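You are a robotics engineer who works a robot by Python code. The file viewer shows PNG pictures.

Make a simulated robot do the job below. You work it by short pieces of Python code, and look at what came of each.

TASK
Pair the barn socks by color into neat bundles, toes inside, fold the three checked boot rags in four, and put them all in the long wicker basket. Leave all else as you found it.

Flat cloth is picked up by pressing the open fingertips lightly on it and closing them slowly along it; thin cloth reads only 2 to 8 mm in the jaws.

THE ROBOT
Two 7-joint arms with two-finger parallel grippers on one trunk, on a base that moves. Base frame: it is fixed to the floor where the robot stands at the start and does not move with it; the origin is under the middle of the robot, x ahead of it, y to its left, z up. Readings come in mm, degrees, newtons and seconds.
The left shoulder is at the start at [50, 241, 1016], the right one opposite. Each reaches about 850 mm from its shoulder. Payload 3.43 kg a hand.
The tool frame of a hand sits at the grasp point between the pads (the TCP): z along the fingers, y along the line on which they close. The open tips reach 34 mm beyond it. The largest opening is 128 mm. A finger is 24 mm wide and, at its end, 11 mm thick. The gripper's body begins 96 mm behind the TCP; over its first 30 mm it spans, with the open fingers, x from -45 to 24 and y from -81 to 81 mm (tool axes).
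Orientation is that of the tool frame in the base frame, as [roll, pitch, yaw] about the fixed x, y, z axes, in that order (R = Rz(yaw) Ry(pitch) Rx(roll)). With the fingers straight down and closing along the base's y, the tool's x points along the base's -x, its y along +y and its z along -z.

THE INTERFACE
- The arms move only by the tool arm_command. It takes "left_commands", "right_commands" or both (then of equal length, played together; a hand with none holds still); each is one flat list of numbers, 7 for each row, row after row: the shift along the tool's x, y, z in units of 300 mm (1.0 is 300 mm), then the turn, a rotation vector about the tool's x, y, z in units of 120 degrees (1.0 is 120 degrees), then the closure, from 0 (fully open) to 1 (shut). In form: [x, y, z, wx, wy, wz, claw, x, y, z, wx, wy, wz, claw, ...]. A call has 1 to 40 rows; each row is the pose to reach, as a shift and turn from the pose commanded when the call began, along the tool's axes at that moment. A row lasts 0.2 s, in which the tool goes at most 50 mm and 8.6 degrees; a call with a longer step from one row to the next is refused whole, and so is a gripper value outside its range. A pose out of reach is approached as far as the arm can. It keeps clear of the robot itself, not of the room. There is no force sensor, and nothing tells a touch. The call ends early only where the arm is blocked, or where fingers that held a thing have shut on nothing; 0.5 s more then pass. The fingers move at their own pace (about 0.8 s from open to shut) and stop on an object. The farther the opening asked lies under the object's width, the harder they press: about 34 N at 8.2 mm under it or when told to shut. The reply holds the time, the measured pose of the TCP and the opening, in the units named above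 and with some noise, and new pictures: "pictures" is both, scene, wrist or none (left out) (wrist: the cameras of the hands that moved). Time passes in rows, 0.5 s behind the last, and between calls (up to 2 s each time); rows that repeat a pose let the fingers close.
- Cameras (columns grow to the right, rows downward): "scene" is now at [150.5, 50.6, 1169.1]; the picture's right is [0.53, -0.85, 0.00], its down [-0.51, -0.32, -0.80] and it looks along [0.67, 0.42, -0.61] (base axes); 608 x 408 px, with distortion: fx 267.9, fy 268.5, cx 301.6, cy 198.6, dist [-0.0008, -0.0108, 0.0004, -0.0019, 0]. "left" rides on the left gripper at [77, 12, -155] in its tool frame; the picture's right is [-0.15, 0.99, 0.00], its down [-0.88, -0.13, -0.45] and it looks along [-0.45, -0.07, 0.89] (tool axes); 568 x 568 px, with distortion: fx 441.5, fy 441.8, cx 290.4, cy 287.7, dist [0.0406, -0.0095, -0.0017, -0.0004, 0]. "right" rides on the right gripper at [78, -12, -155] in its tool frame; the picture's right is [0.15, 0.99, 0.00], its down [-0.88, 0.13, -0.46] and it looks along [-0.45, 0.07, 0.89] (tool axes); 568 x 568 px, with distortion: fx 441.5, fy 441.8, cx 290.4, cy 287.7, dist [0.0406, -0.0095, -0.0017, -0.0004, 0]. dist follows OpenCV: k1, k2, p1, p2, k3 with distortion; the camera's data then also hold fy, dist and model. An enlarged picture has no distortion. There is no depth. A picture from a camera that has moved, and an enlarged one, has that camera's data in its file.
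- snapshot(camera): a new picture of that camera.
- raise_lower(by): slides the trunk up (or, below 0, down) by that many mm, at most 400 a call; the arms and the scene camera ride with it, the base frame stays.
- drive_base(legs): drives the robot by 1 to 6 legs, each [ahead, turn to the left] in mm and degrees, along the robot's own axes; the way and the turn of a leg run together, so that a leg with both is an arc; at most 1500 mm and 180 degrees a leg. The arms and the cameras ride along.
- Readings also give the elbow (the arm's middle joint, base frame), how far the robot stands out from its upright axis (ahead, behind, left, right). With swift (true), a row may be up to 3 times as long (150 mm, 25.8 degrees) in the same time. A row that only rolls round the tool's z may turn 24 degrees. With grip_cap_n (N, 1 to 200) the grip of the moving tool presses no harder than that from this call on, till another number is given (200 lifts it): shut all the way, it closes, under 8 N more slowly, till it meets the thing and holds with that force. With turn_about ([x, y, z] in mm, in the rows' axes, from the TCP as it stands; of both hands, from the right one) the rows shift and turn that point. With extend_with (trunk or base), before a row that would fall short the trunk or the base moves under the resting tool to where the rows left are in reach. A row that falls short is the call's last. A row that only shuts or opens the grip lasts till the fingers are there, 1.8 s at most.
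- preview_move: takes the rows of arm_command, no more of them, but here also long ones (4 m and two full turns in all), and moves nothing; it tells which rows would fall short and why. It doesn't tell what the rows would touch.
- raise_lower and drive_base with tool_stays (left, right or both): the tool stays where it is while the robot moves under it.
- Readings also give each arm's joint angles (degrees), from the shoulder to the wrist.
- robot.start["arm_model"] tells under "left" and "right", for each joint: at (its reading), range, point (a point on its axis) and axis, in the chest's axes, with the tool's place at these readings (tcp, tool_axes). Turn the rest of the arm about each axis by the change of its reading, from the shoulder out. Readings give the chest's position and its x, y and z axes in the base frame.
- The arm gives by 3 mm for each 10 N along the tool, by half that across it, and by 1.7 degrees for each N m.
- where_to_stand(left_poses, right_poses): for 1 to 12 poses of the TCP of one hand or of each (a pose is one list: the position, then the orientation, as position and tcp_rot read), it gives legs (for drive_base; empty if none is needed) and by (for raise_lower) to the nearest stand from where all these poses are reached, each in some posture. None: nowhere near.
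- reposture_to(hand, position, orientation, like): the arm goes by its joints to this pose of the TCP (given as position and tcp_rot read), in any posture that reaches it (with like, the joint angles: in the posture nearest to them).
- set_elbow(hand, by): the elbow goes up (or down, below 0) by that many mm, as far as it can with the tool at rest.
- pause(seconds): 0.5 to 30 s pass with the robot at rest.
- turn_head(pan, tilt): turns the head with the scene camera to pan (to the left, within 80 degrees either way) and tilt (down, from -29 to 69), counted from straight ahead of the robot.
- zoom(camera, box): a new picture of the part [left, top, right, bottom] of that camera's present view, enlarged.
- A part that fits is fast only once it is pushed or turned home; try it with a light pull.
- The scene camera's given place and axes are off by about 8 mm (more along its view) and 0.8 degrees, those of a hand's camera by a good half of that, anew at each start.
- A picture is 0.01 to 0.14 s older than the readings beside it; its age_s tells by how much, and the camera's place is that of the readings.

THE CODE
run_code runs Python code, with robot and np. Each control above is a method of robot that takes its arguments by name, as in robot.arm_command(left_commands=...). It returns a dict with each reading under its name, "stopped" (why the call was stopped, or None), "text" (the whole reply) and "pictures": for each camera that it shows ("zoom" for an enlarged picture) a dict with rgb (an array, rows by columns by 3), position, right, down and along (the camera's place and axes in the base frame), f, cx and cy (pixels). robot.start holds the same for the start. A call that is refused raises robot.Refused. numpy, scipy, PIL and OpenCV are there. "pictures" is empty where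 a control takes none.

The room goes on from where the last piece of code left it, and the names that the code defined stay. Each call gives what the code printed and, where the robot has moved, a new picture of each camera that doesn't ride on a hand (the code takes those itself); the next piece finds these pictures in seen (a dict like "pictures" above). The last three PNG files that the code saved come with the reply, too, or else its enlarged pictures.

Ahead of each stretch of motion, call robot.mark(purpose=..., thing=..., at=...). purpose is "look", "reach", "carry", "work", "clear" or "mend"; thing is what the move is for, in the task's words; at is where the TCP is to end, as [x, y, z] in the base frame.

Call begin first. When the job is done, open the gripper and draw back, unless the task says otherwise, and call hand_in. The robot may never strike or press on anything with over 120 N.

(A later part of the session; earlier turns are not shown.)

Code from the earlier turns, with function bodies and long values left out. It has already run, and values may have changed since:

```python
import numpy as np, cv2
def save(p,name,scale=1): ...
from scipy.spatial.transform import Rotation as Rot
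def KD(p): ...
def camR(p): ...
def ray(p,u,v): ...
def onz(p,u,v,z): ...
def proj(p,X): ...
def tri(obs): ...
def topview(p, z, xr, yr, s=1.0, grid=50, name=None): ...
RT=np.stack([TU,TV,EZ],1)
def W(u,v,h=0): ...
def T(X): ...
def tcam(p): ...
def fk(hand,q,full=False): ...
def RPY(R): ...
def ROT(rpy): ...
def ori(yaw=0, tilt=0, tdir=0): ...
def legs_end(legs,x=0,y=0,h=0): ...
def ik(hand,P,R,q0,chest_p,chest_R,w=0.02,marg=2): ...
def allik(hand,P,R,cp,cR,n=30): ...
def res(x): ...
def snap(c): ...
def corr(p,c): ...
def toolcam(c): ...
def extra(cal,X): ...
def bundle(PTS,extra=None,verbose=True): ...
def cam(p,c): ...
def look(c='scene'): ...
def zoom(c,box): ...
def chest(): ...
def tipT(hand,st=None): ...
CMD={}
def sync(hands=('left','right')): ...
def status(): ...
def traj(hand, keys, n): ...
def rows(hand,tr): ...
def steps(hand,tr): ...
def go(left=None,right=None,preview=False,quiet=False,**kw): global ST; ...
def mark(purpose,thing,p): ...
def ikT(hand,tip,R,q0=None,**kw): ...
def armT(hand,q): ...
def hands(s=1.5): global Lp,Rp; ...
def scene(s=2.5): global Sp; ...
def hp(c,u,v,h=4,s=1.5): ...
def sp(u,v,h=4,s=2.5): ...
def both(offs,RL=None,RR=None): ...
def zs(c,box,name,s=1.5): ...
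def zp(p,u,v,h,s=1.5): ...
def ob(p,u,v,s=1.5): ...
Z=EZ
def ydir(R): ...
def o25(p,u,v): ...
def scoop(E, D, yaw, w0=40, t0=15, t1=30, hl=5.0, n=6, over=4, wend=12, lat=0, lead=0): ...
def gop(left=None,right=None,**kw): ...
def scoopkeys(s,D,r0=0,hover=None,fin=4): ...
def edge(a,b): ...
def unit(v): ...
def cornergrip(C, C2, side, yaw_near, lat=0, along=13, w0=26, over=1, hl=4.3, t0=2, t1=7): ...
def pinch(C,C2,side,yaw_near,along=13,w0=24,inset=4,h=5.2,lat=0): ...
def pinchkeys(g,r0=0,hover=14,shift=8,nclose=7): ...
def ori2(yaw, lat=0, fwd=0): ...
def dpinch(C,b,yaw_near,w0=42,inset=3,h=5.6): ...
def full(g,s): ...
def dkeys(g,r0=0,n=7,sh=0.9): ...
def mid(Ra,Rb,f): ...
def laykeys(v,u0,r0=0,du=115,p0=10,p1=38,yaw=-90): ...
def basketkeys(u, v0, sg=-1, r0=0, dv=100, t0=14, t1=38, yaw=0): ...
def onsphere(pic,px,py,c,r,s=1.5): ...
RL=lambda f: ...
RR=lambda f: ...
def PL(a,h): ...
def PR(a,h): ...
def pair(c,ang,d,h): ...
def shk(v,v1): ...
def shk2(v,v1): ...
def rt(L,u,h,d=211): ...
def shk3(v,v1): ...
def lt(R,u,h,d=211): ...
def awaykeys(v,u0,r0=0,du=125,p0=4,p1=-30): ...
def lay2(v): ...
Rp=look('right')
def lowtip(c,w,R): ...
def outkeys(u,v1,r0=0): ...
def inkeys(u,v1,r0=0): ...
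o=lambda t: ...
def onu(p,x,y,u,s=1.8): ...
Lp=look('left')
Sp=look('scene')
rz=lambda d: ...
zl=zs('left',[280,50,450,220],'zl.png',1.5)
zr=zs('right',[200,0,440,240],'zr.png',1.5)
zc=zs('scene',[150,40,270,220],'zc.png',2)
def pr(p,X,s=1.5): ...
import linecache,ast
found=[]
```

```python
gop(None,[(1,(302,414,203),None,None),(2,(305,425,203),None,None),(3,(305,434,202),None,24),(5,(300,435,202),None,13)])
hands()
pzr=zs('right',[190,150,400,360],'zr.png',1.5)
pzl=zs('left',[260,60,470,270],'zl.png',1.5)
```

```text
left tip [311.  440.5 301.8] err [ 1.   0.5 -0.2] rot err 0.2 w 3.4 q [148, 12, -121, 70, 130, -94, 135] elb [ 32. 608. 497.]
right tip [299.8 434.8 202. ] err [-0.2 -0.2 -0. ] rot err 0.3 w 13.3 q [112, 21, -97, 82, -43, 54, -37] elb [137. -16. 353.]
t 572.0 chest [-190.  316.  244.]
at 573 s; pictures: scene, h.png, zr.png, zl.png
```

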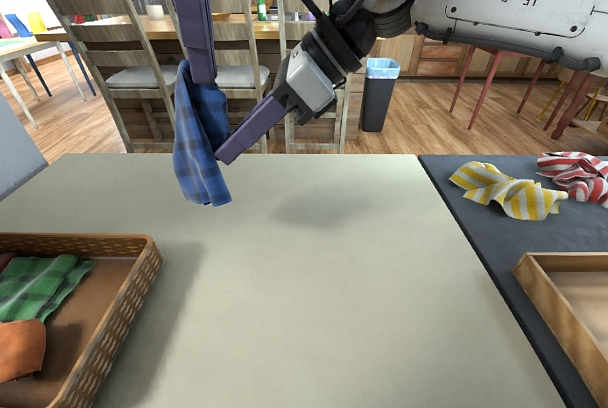

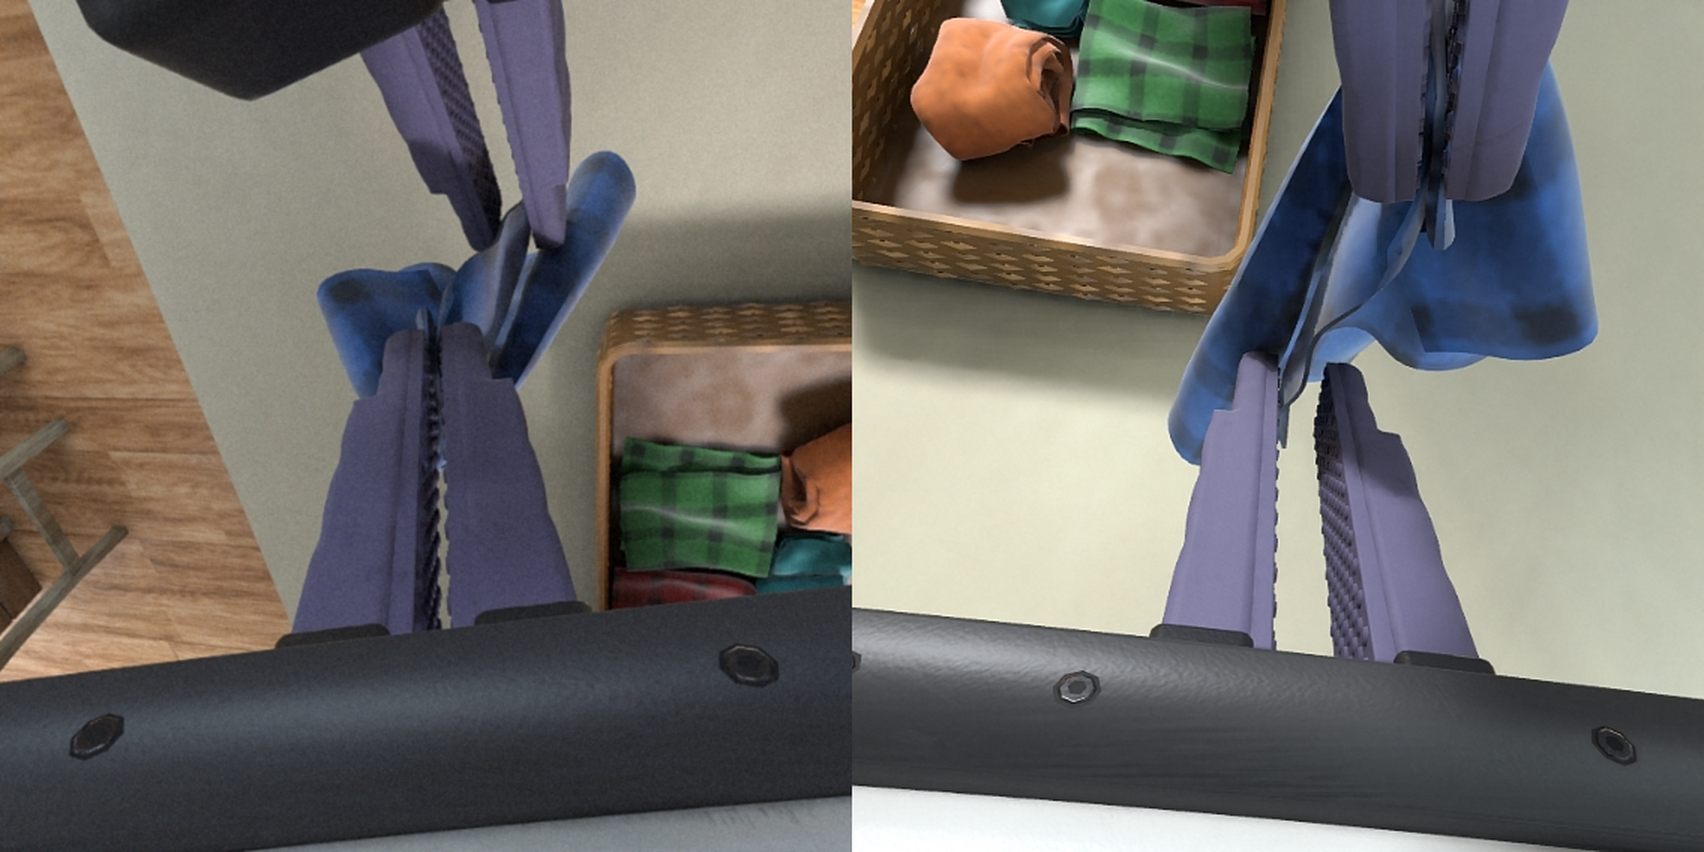

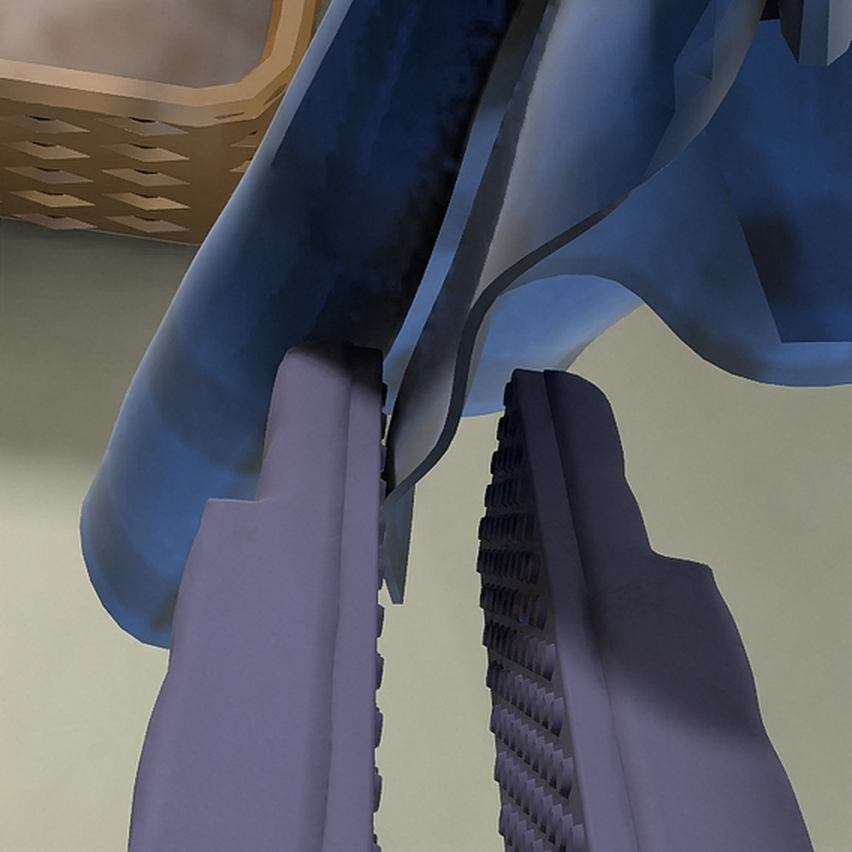

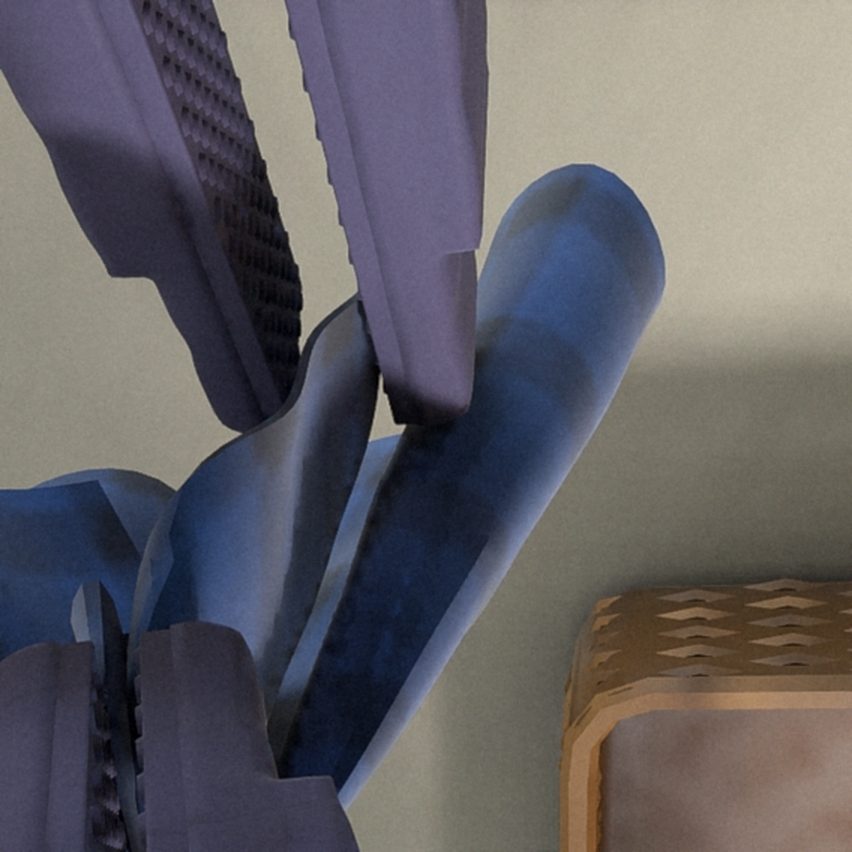

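```python
gop(None,[(2,(297,435,202),None,0),(4,None,None,0)])
hands()
```

```text
left tip [311.1 440.6 301.8] err [ 1.1  0.6 -0.2] rot err 0.2 w 3.4 q [148, 12, -121, 70, 130, -94, 135] elb [ 32. 608. 497.]
right tip [296.5 435.1 201.9] err [-0.5  0.1 -0.1] rot err 0.3 w 2.0 q [112, 22, -97, 83, -43, 53, -37] elb [137. -18. 354.]
t 573.8 chest [-190.  316.  244.]
at 574 s; pictures: scene, h.png
```

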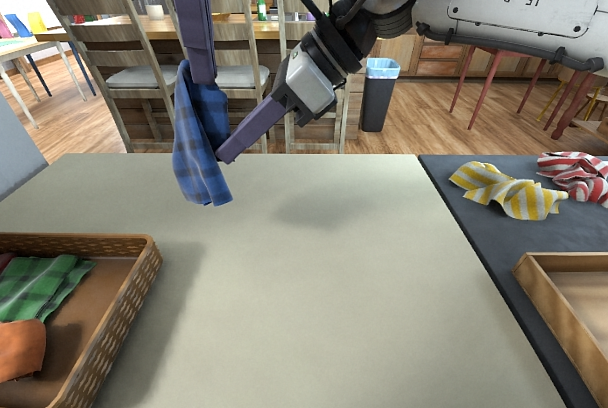

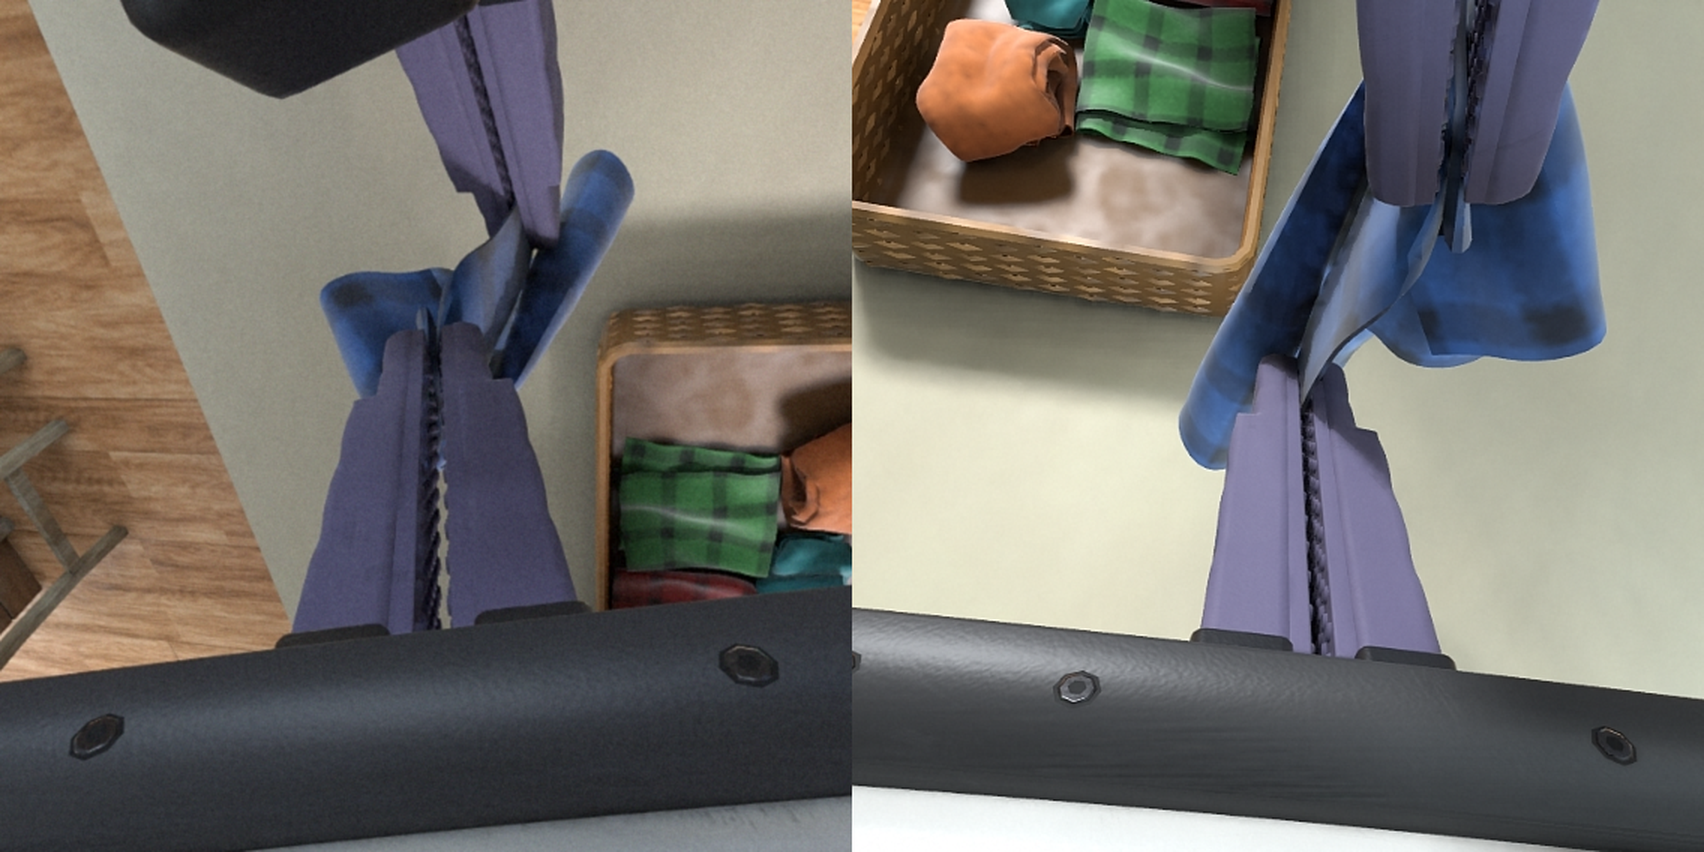

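```python
Rr=[(3,(295,385,222),None,0),(6,(293,360,268),ori2(-90,44,4),0),(8,(292,350,292),ori2(-90,38,7),0),(14,(285,275,338),ori2(-90,8,16),0),(20,(285,272,338),None,0)]
L=[(5,(310,441,304),ori2(90,-8,13),0),(6,None,None,0),(8,(308,452,310),ori2(90,-16,11),34),(12,(298,505,290),ori2(90,-36,6),50),(17,(288,480,185),ori2(90,-56,2),56),(20,(285,445,145),ori(90,62,-90),56)]
tl=traj('left',L,20); tr_=traj('right',Rr,20); print(np.linalg.norm(tl[0]-tr_[0],axis=1).round())
print(ikT('left',np.array([285,445,145.]),ori(90,62,-90)))
go(L,Rr,preview=True);
```

```text
[ 99.  98. 100.  96.  92.  90.  95. 105. 127. 157. 189. 214. 228. 239. 244. 251. 257. 258. 259. 259.]
(array([ 112.35,   60.02, -115.21,   94.03,  161.8 ,  -60.13,   99.39]), np.float64(0.01099526659427503))
{'left': (26.1, 5.2), 'right': (24.2, 30.7)}
right hand would fall short: row 5, 6, 7, 8, 9, 10, 11 (row 5: the arm would meet the other arm; short by 14.0 mm and 21.0 degrees; the last pose is in reach with the trunk moved by 50.0 mm; with extend_with the robot looks for a place from which the rows are in reach)
at 575 s; pictures: scene
```

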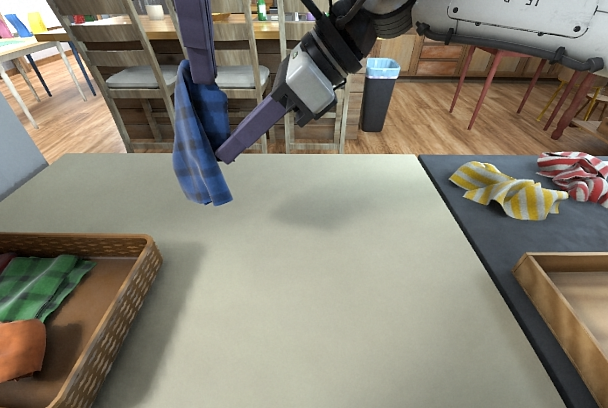

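```python
Rr=[(3,(295,385,222),None,0),(6,(293,360,268),ori2(-90,-46,4),0),(8,(292,348,292),ori2(-90,-42,7),0),(14,(285,275,338),ori2(-90,-8,16),0),(20,(285,272,338),None,0)]
mark('work','blue boot rag',(285,272,338))
gop(L,Rr)
hands(); scene()
```

```text
left tip [285.3 445.  144.2] err [ 0.3  0.  -0.8] rot err 0.2 w 55.0 q [98, 62, -96, 94, 151, -63, 107] elb [ 19. 824. 264.]
right tip [284.4 271.7 337.6] err [-0.6 -0.3 -0.4] rot err 0.2 w 2.0 q [142, 17, -102, 71, -52, 94, -35] elb [ 51.   6. 481.]
t 579.0 chest [-190.  316.  244.]
at 580 s; pictures: scene, h.png, s.png
```

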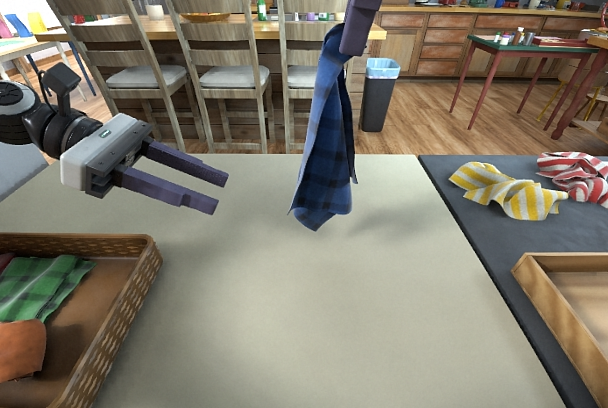

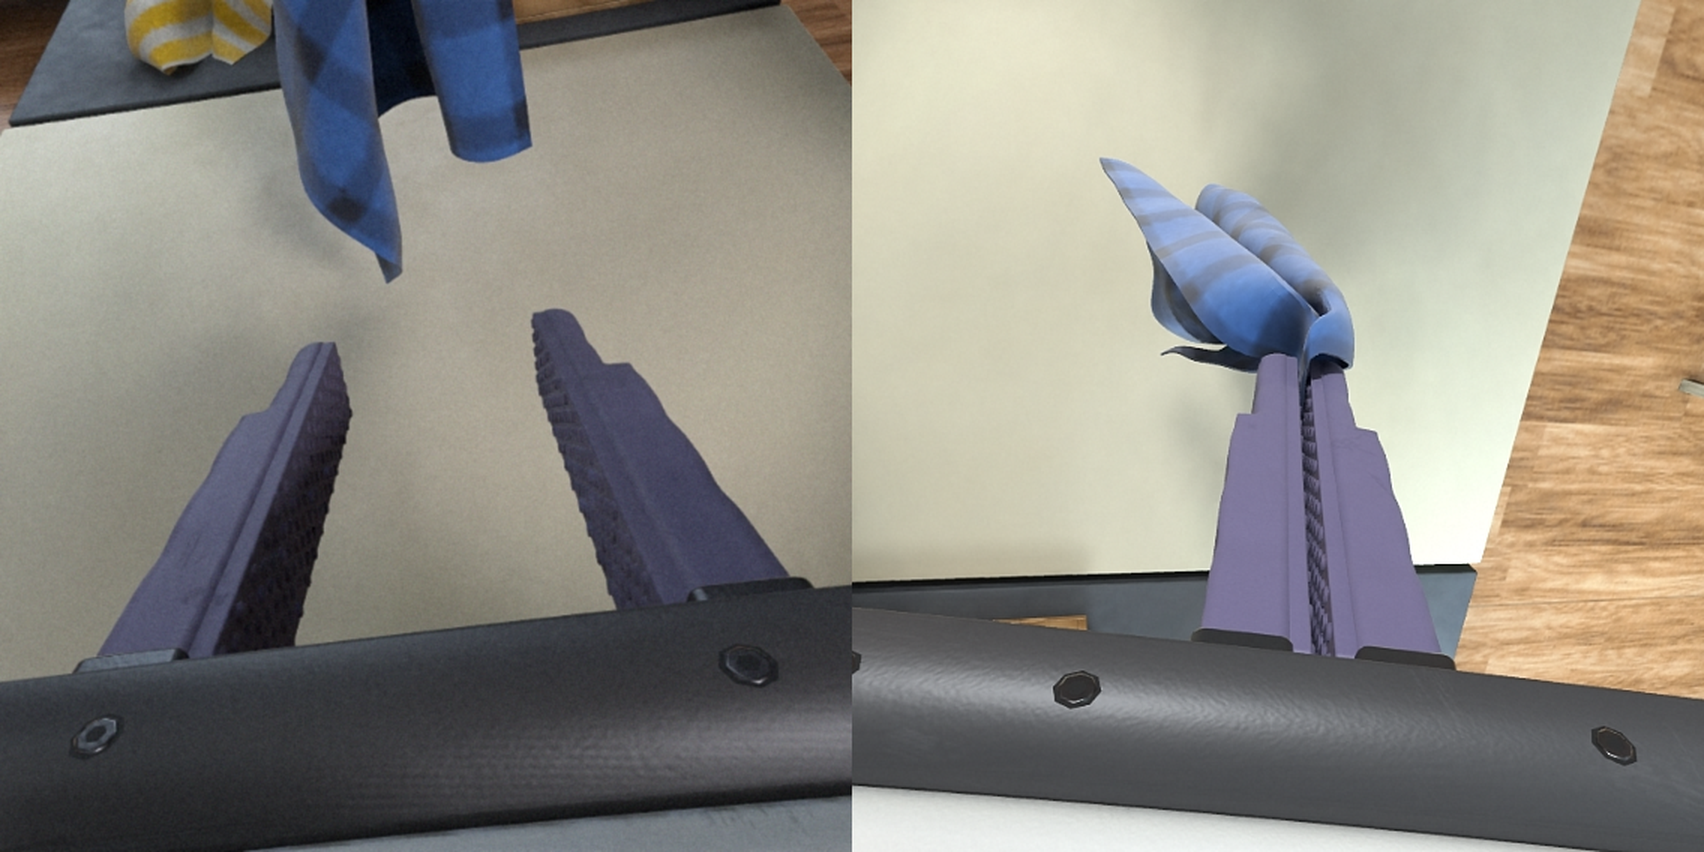

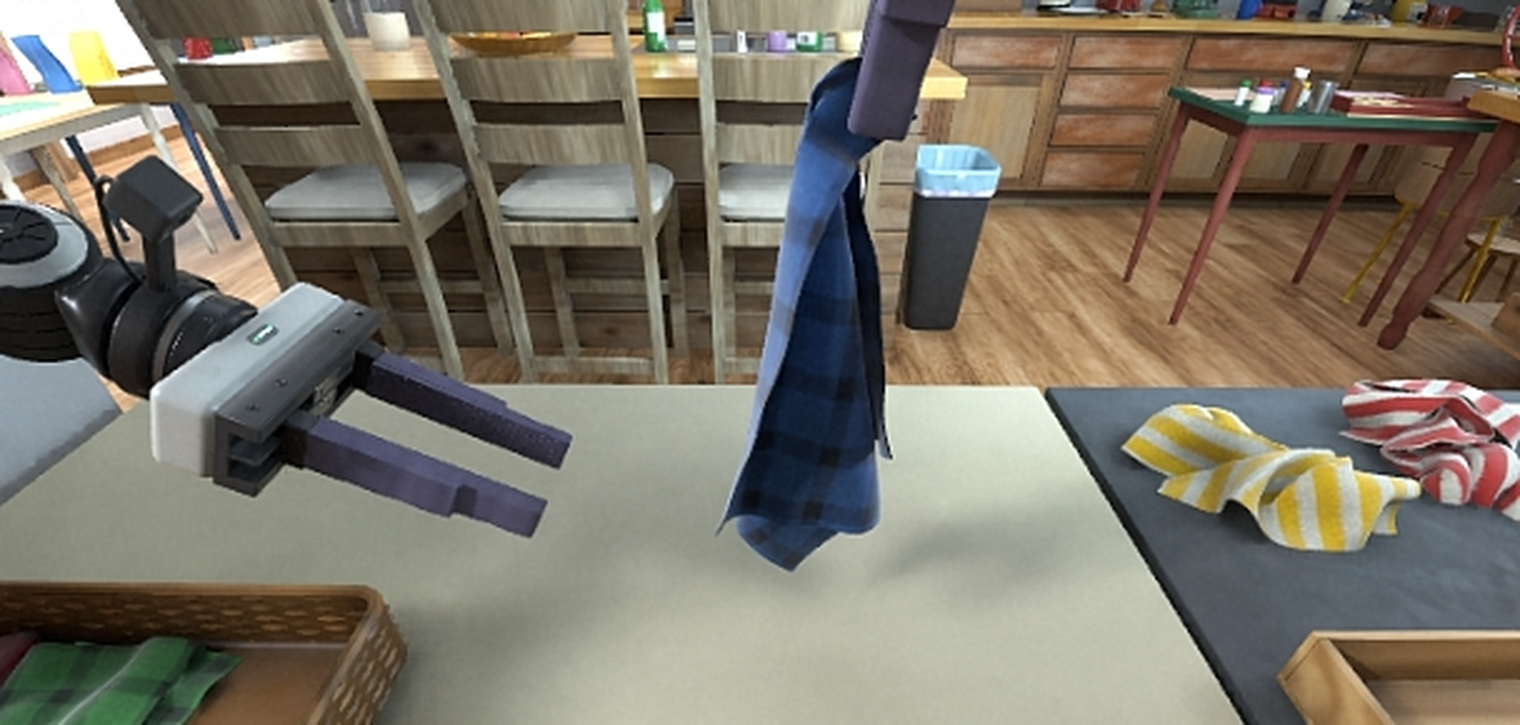

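```python
z3=zs('scene',[260,0,420,240],'z3.png',2.2); z4=zs('right',[140,80,380,320],'z4.png',1.6); z5=zs('left',[170,0,390,220],'z5.png',1.5)
print('A',tri([ob(Sp,717,535,2.5),ob(Rp,1100-852,159),ob(Lp,531,148)]))
print('B',tri([ob(Sp,891,459,2.5),ob(Rp,1161-852,353)]))
print('low',tri([ob(Sp,791,572,2.5),ob(Lp,388,283)]))
```

```text
A (array([238.5, 337.8, 140.7]), [5.8, 9.2, 6.1])
B (array([264.7, 245.2, 177.4]), [2.3, 2.3])
low (array([314.5, 294.9,  41.3]), [3.0, 3.0])
at 583 s; pictures: z3.png, z4.png, z5.png
```

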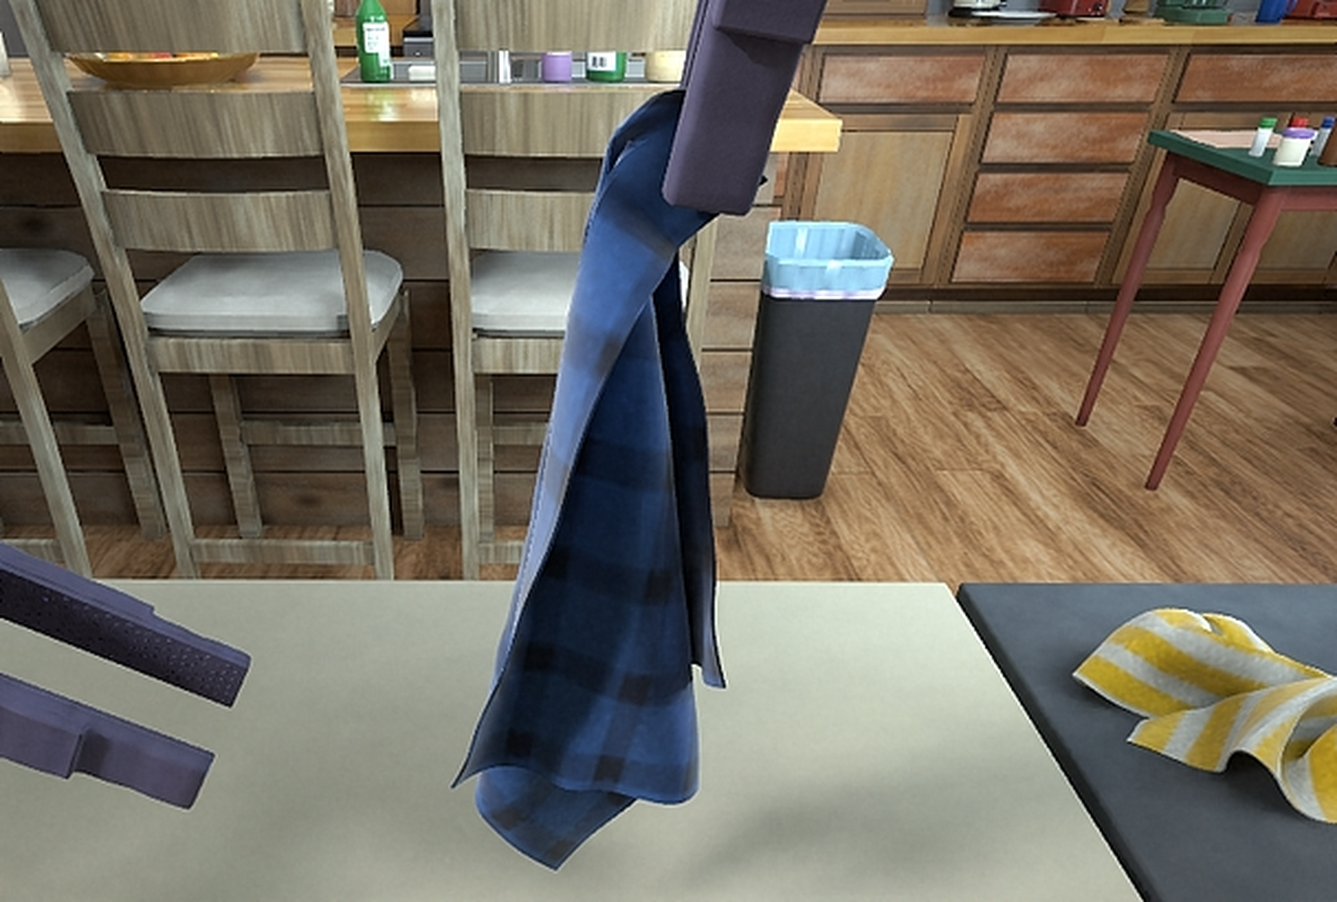

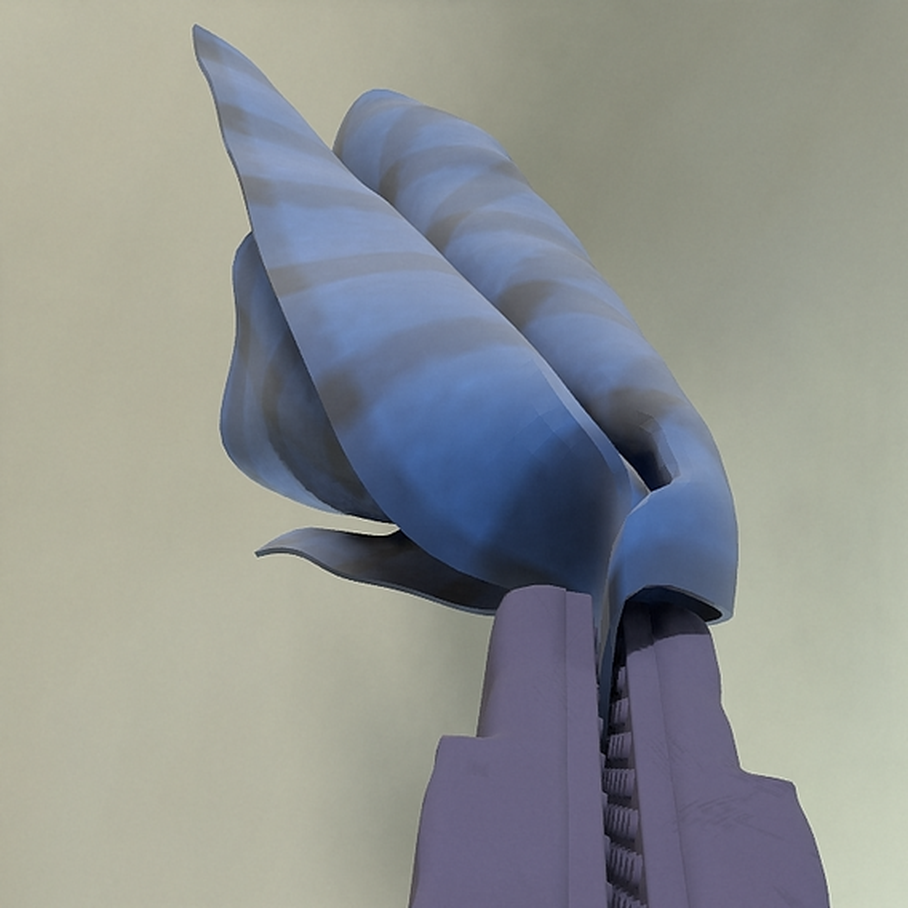

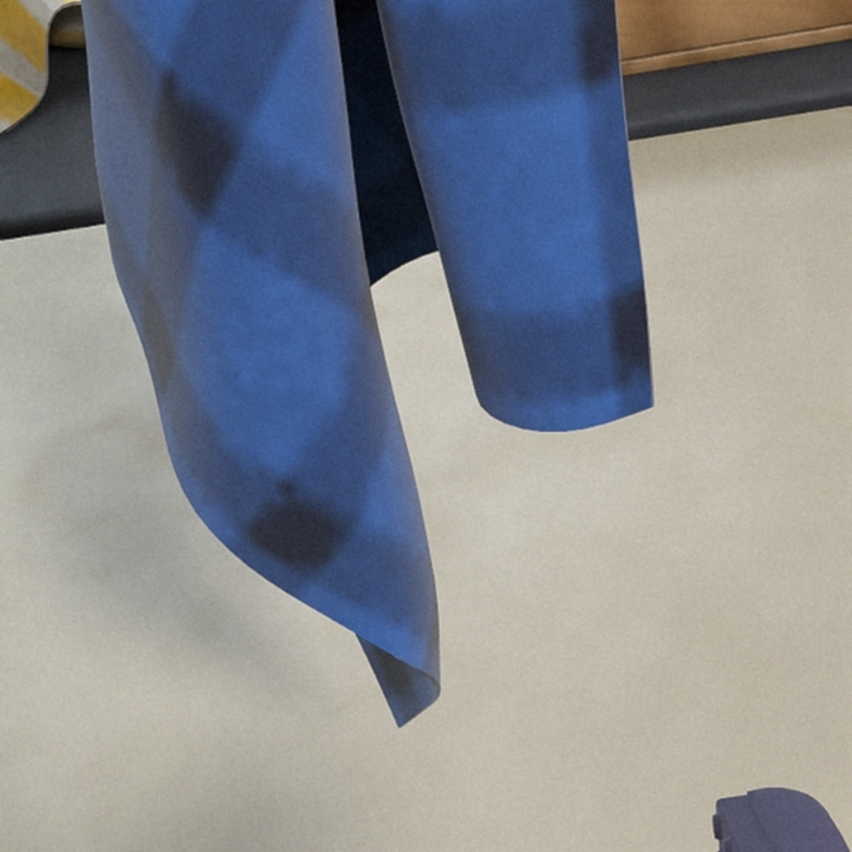

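```python
hands(); z3=zs('scene',[260,0,420,240],'z3.png',2.2); z4=zs('right',[140,80,380,320],'z4.png',1.6); z5=zs('left',[170,0,390,220],'z5.png',1.5)
print([ (j['range']) for j in robot.start['arm_model']['left']['joints']] if 'joints' in robot.start['arm_model']['left'] else robot.start['arm_model']['left'].keys())
for az,t in [(-25,48),(-35,48),(-45,48),(-25,35),(-40,35),(-60,35),(-60,48)]:
    a=np.array([np.cos(np.radians(az)),np.sin(np.radians(az)),0]); R_=ori(az+180,t,az)
    print(az,t,ikT('left',np.array([238,338,150.])-a*40,R_),ikT('left',np.array([238,338,150.])+a*20,R_))
```

```text
dict_keys(['at', 'range', 'point', 'axis', 'slides', 'tcp', 'tool_axes'])
-25 48 (array([ 163.11,   22.91, -145.  ,  129.28,  162.  ,   -8.95,  170.  ]), np.float64(147.15667455218122)) (array([ 155.6 ,   20.32, -145.  ,  120.96,  162.  ,   -7.38,  170.  ]), np.float64(128.54196609007957))
-35 48 (array([ 166.24,   21.99, -145.  ,  130.77,  162.  ,  -10.4 ,  170.  ]), np.float64(103.95432103313499)) (array([ 158.82,   18.28, -145.  ,  123.28,  162.  ,   -7.28,  170.  ]), np.float64(82.97619391484947))
-45 48 (array([ 161.67,   32.87, -145.  ,  128.79,  150.3 ,  -17.91,  170.  ]), np.float64(71.13934617869916)) (array([ 161.41,   16.45, -145.  ,  125.84,  162.  ,   -6.  ,  170.  ]), np.float64(43.3075859595107))
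-25 35 (array([ 162.8 ,   21.42, -145.  ,  120.44,  162.  ,  -27.7 ,  170.  ]), np.float64(136.94250468532923)) (array([ 155.79,   17.89, -145.  ,  112.02,  162.  ,  -26.11,  170.  ]), np.float64(122.09414961134257))
-40 35 (array([ 166.57,   19.76, -145.  ,  123.51,  162.  ,  -27.22,  170.  ]), np.float64(65.7209291535773)) (array([ 159.83,   14.88, -145.  ,  116.33,  162.  ,  -23.6 ,  170.  ]), np.float64(50.03576520609269))
-60 35 (array([ 158.83,   34.78, -142.06,  125.88,  141.46,  -30.79,  170.  ]), np.float64(0.024254870533556724)) (array([ 153.05,   23.61, -137.99,  117.2 ,  146.62,  -27.86,  170.  ]), np.float64(0.02181254889166937))
-60 48 (array([ 156.23,   46.97, -145.  ,  132.75,  131.09,  -19.87,  170.  ]), np.float64(7.697314565380763)) (array([ 154.29,   29.12, -145.  ,  126.98,  152.26,   -8.74,  158.33]), np.float64(0.039709512721798956))
at 584 s; pictures: z3.png, z4.png, z5.png
```

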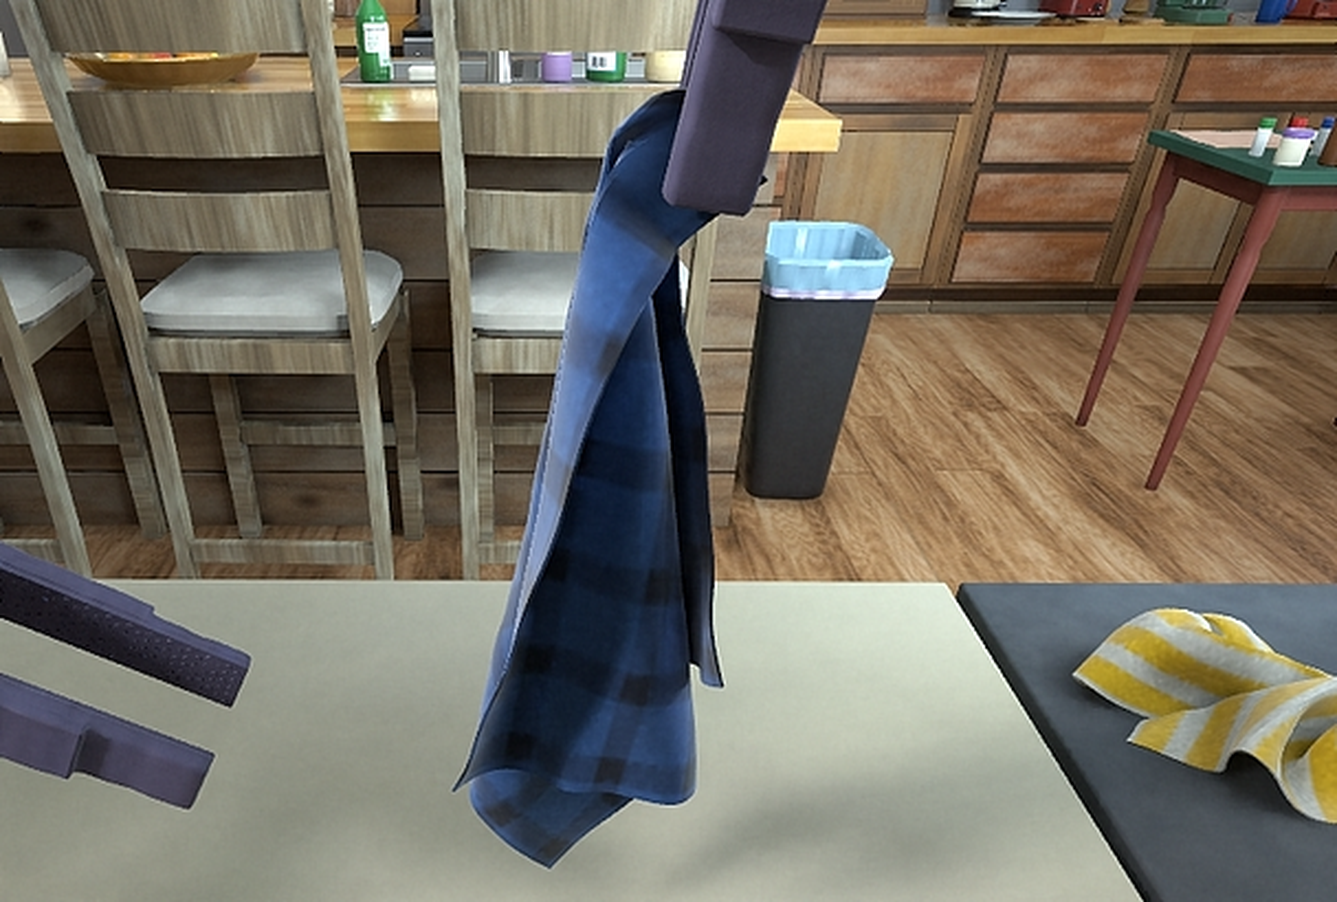

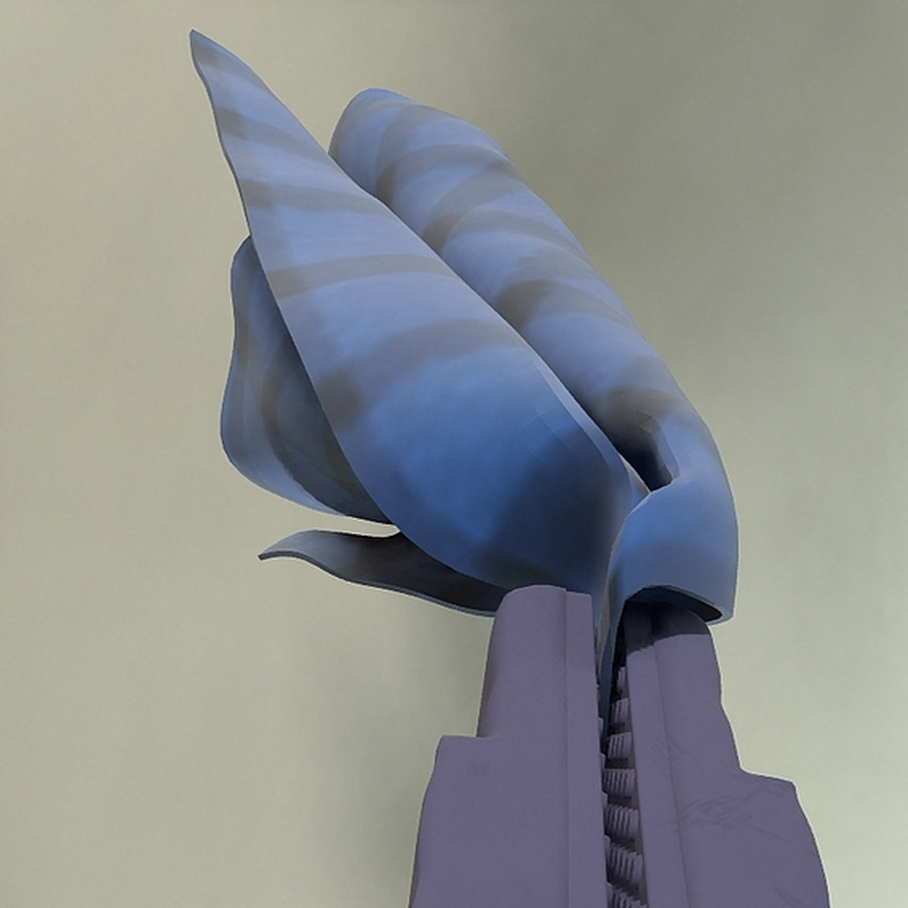

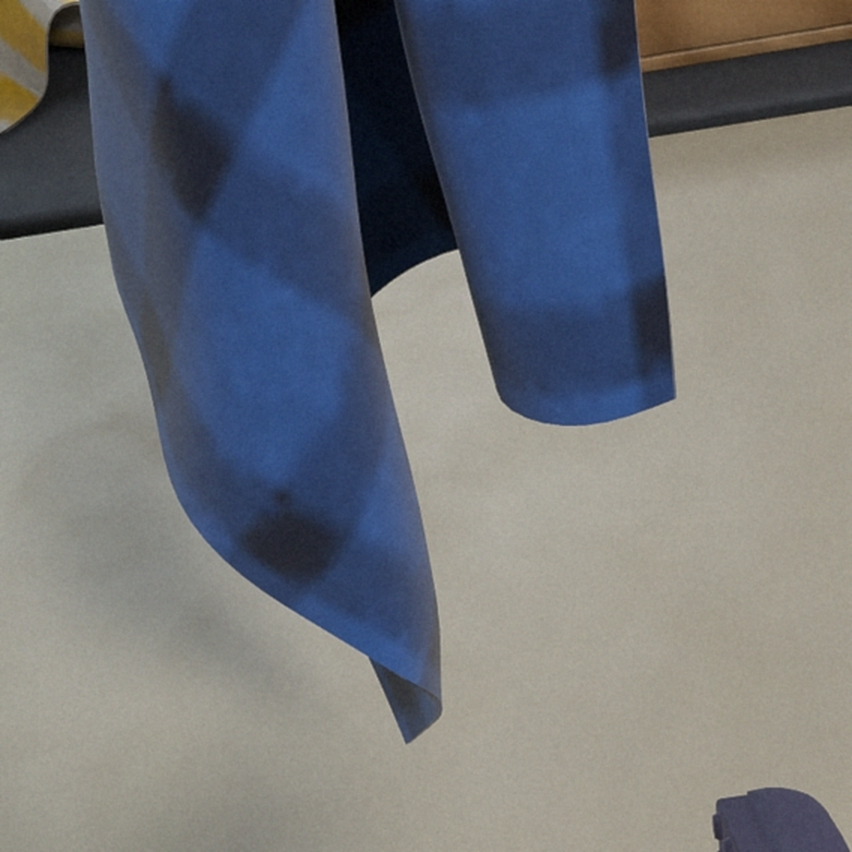

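```python
def rotz(R,deg): return RT@Rot.from_euler('z',deg,degrees=True).as_matrix()@RT.T@R
Rq=rotz(CMD['right'][1],-50)
az=-75; a=np.array([np.cos(np.radians(az)),np.sin(np.radians(az)),0]); Rg=ori(az+180,48,az)
pre=np.array([296,353,140.])-a*52+Z*14
print(pre,ikT('right',np.array([275,275,338.]),Rq),ikT('left',pre,Rg))
mark('reach','blue boot rag corner',pre)
gop([(14,pre,Rg,50),(17,None,None,None)],[(2,(284,272,338),rotz(CMD['right'][1],-4),0),(12,(276,275,338),rotz(CMD['right'][1],-46),0),(14,(275,275,338),Rq,0),(17,None,None,0)])
hands(); z3=zs('scene',[240,0,400,240],'z3.png',2.2)
```

```text
[282.54 403.23 154.  ] (array([ 149.23,    3.41, -113.42,   63.87,  -47.99,   99.57,   10.7 ]), np.float64(0.00445387692962859)) (array([ 114.48,   58.35, -103.46,  109.52,  128.8 ,  -50.46,  146.32]), np.float64(0.011407555689425166))
left tip [283.5 403.8 153.5] err [ 0.9  0.6 -0.5] rot err 0.2 w 49.0 q [114, 58, -103, 109, 129, -51, 146] elb [ 22. 812. 312.]
right tip [274.4 275.5 338. ] err [-0.6  0.5 -0. ] rot err 0.2 w 2.0 q [149, 4, -113, 64, -48, 100, 11] elb [ 27.  76. 506.]
t 587.4 chest [-190.  316.  243.]
at 588 s; pictures: scene, h.png, z3.png
```

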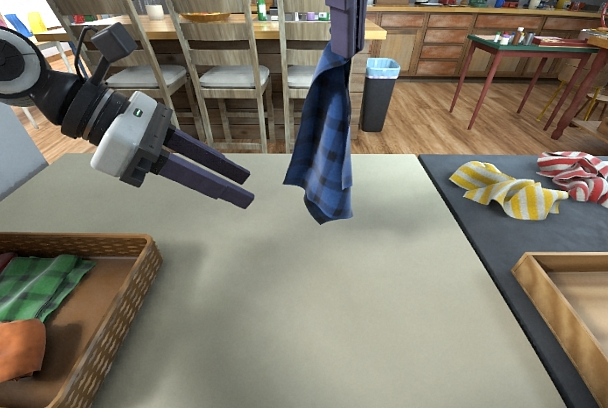

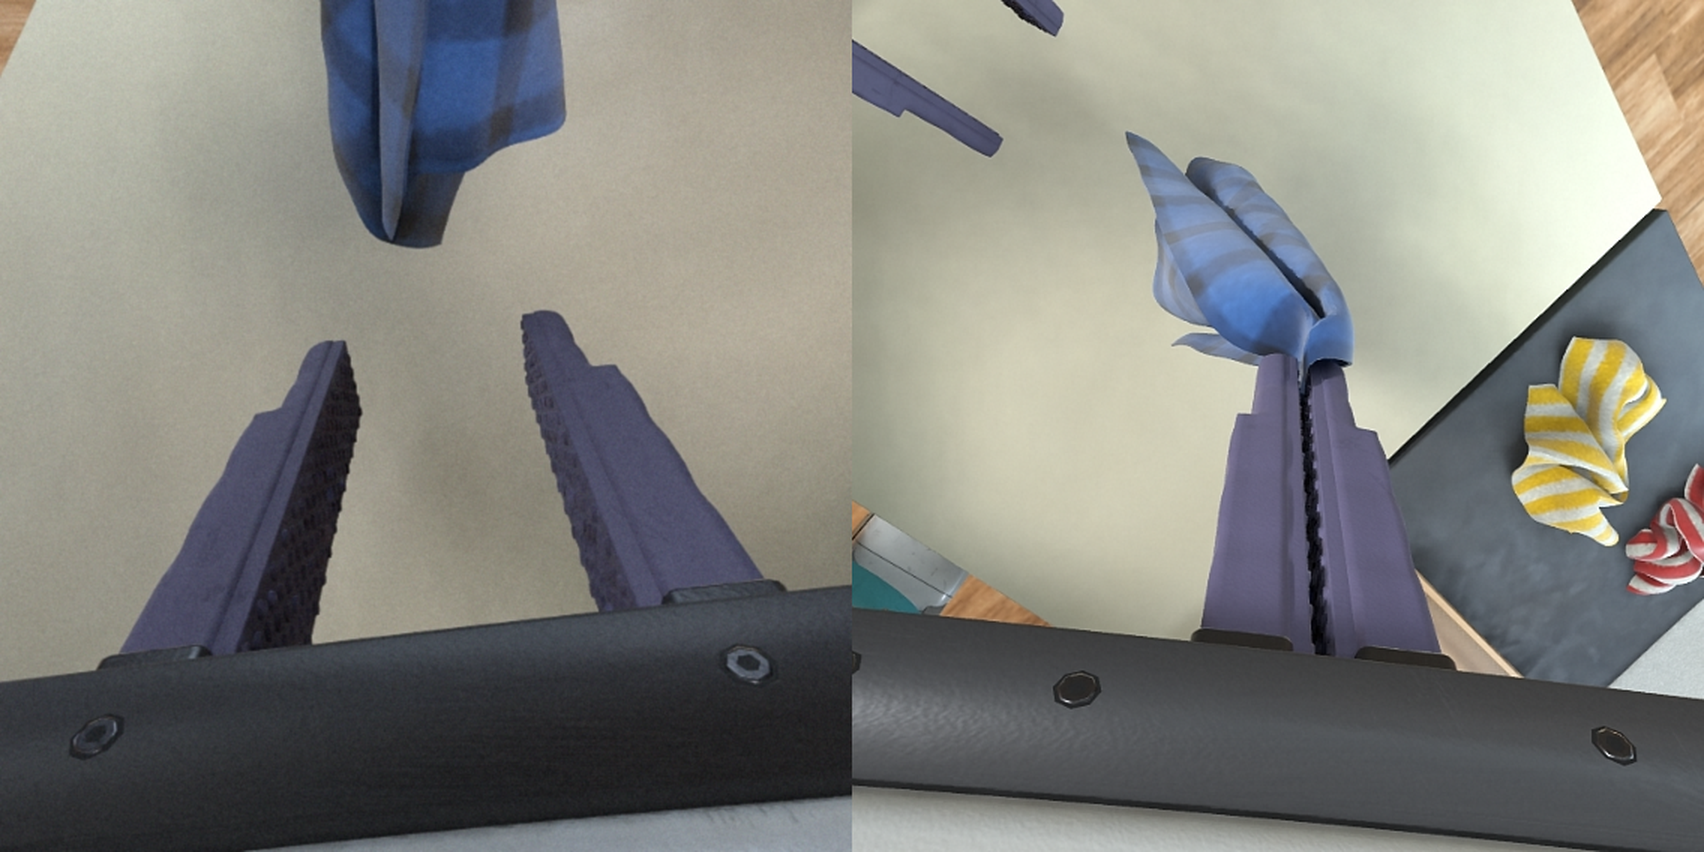

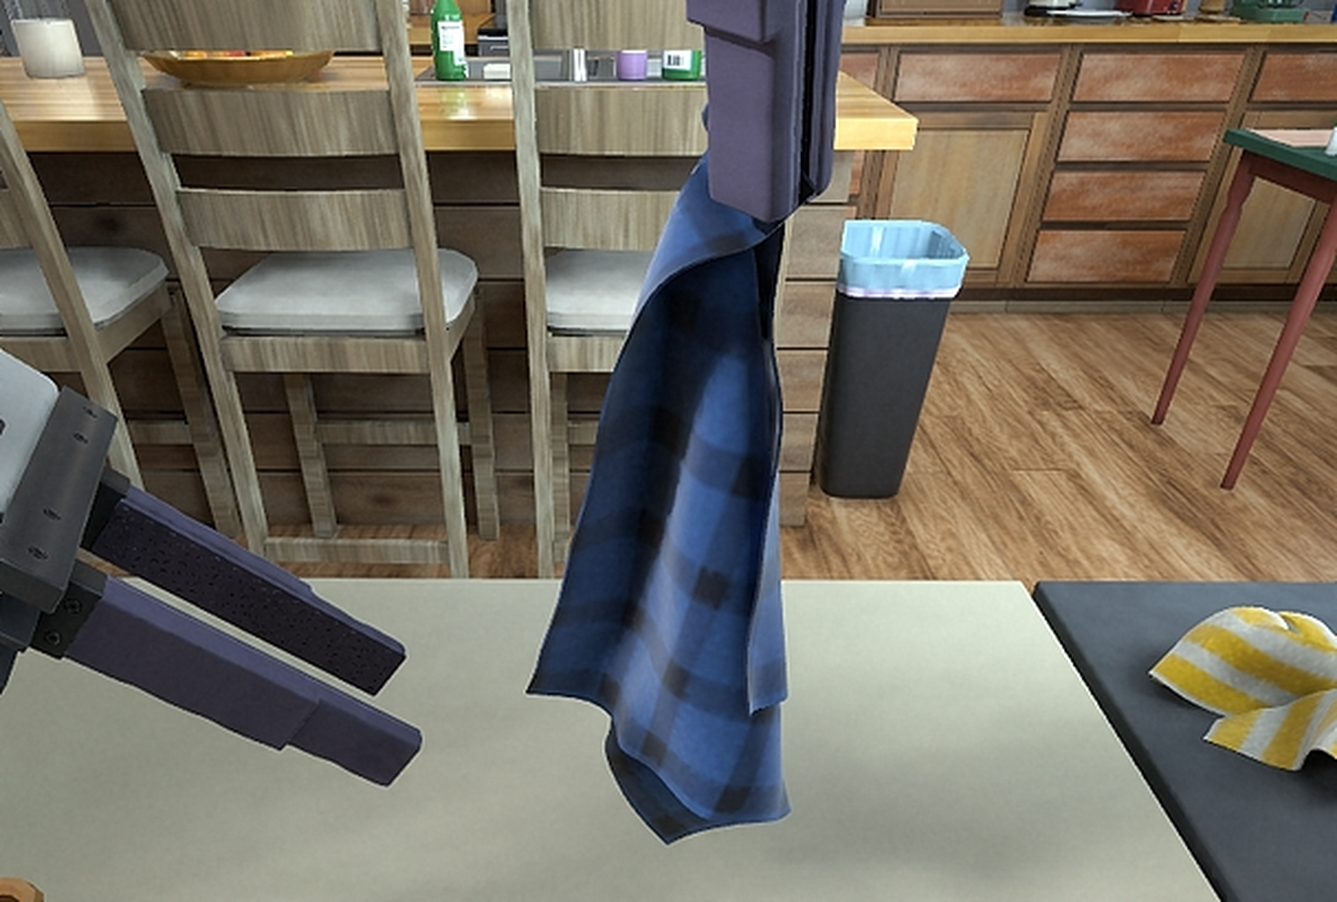

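```python
print(tri([ob(Lp,391,240),ob(Rp,1127-852,131),ob(z3,527,692,2.2)]))
hands(); z3=zs('scene',[240,0,400,240],'z3.png',2.2); z5=zs('left',[190,0,400,210],'z5.png',1.5)
```

```text
(array([307.9, 354.3, 143.4]), [1.9, 2.4, 1.7])
at 588 s; pictures: h.png, z3.png, z5.png
```

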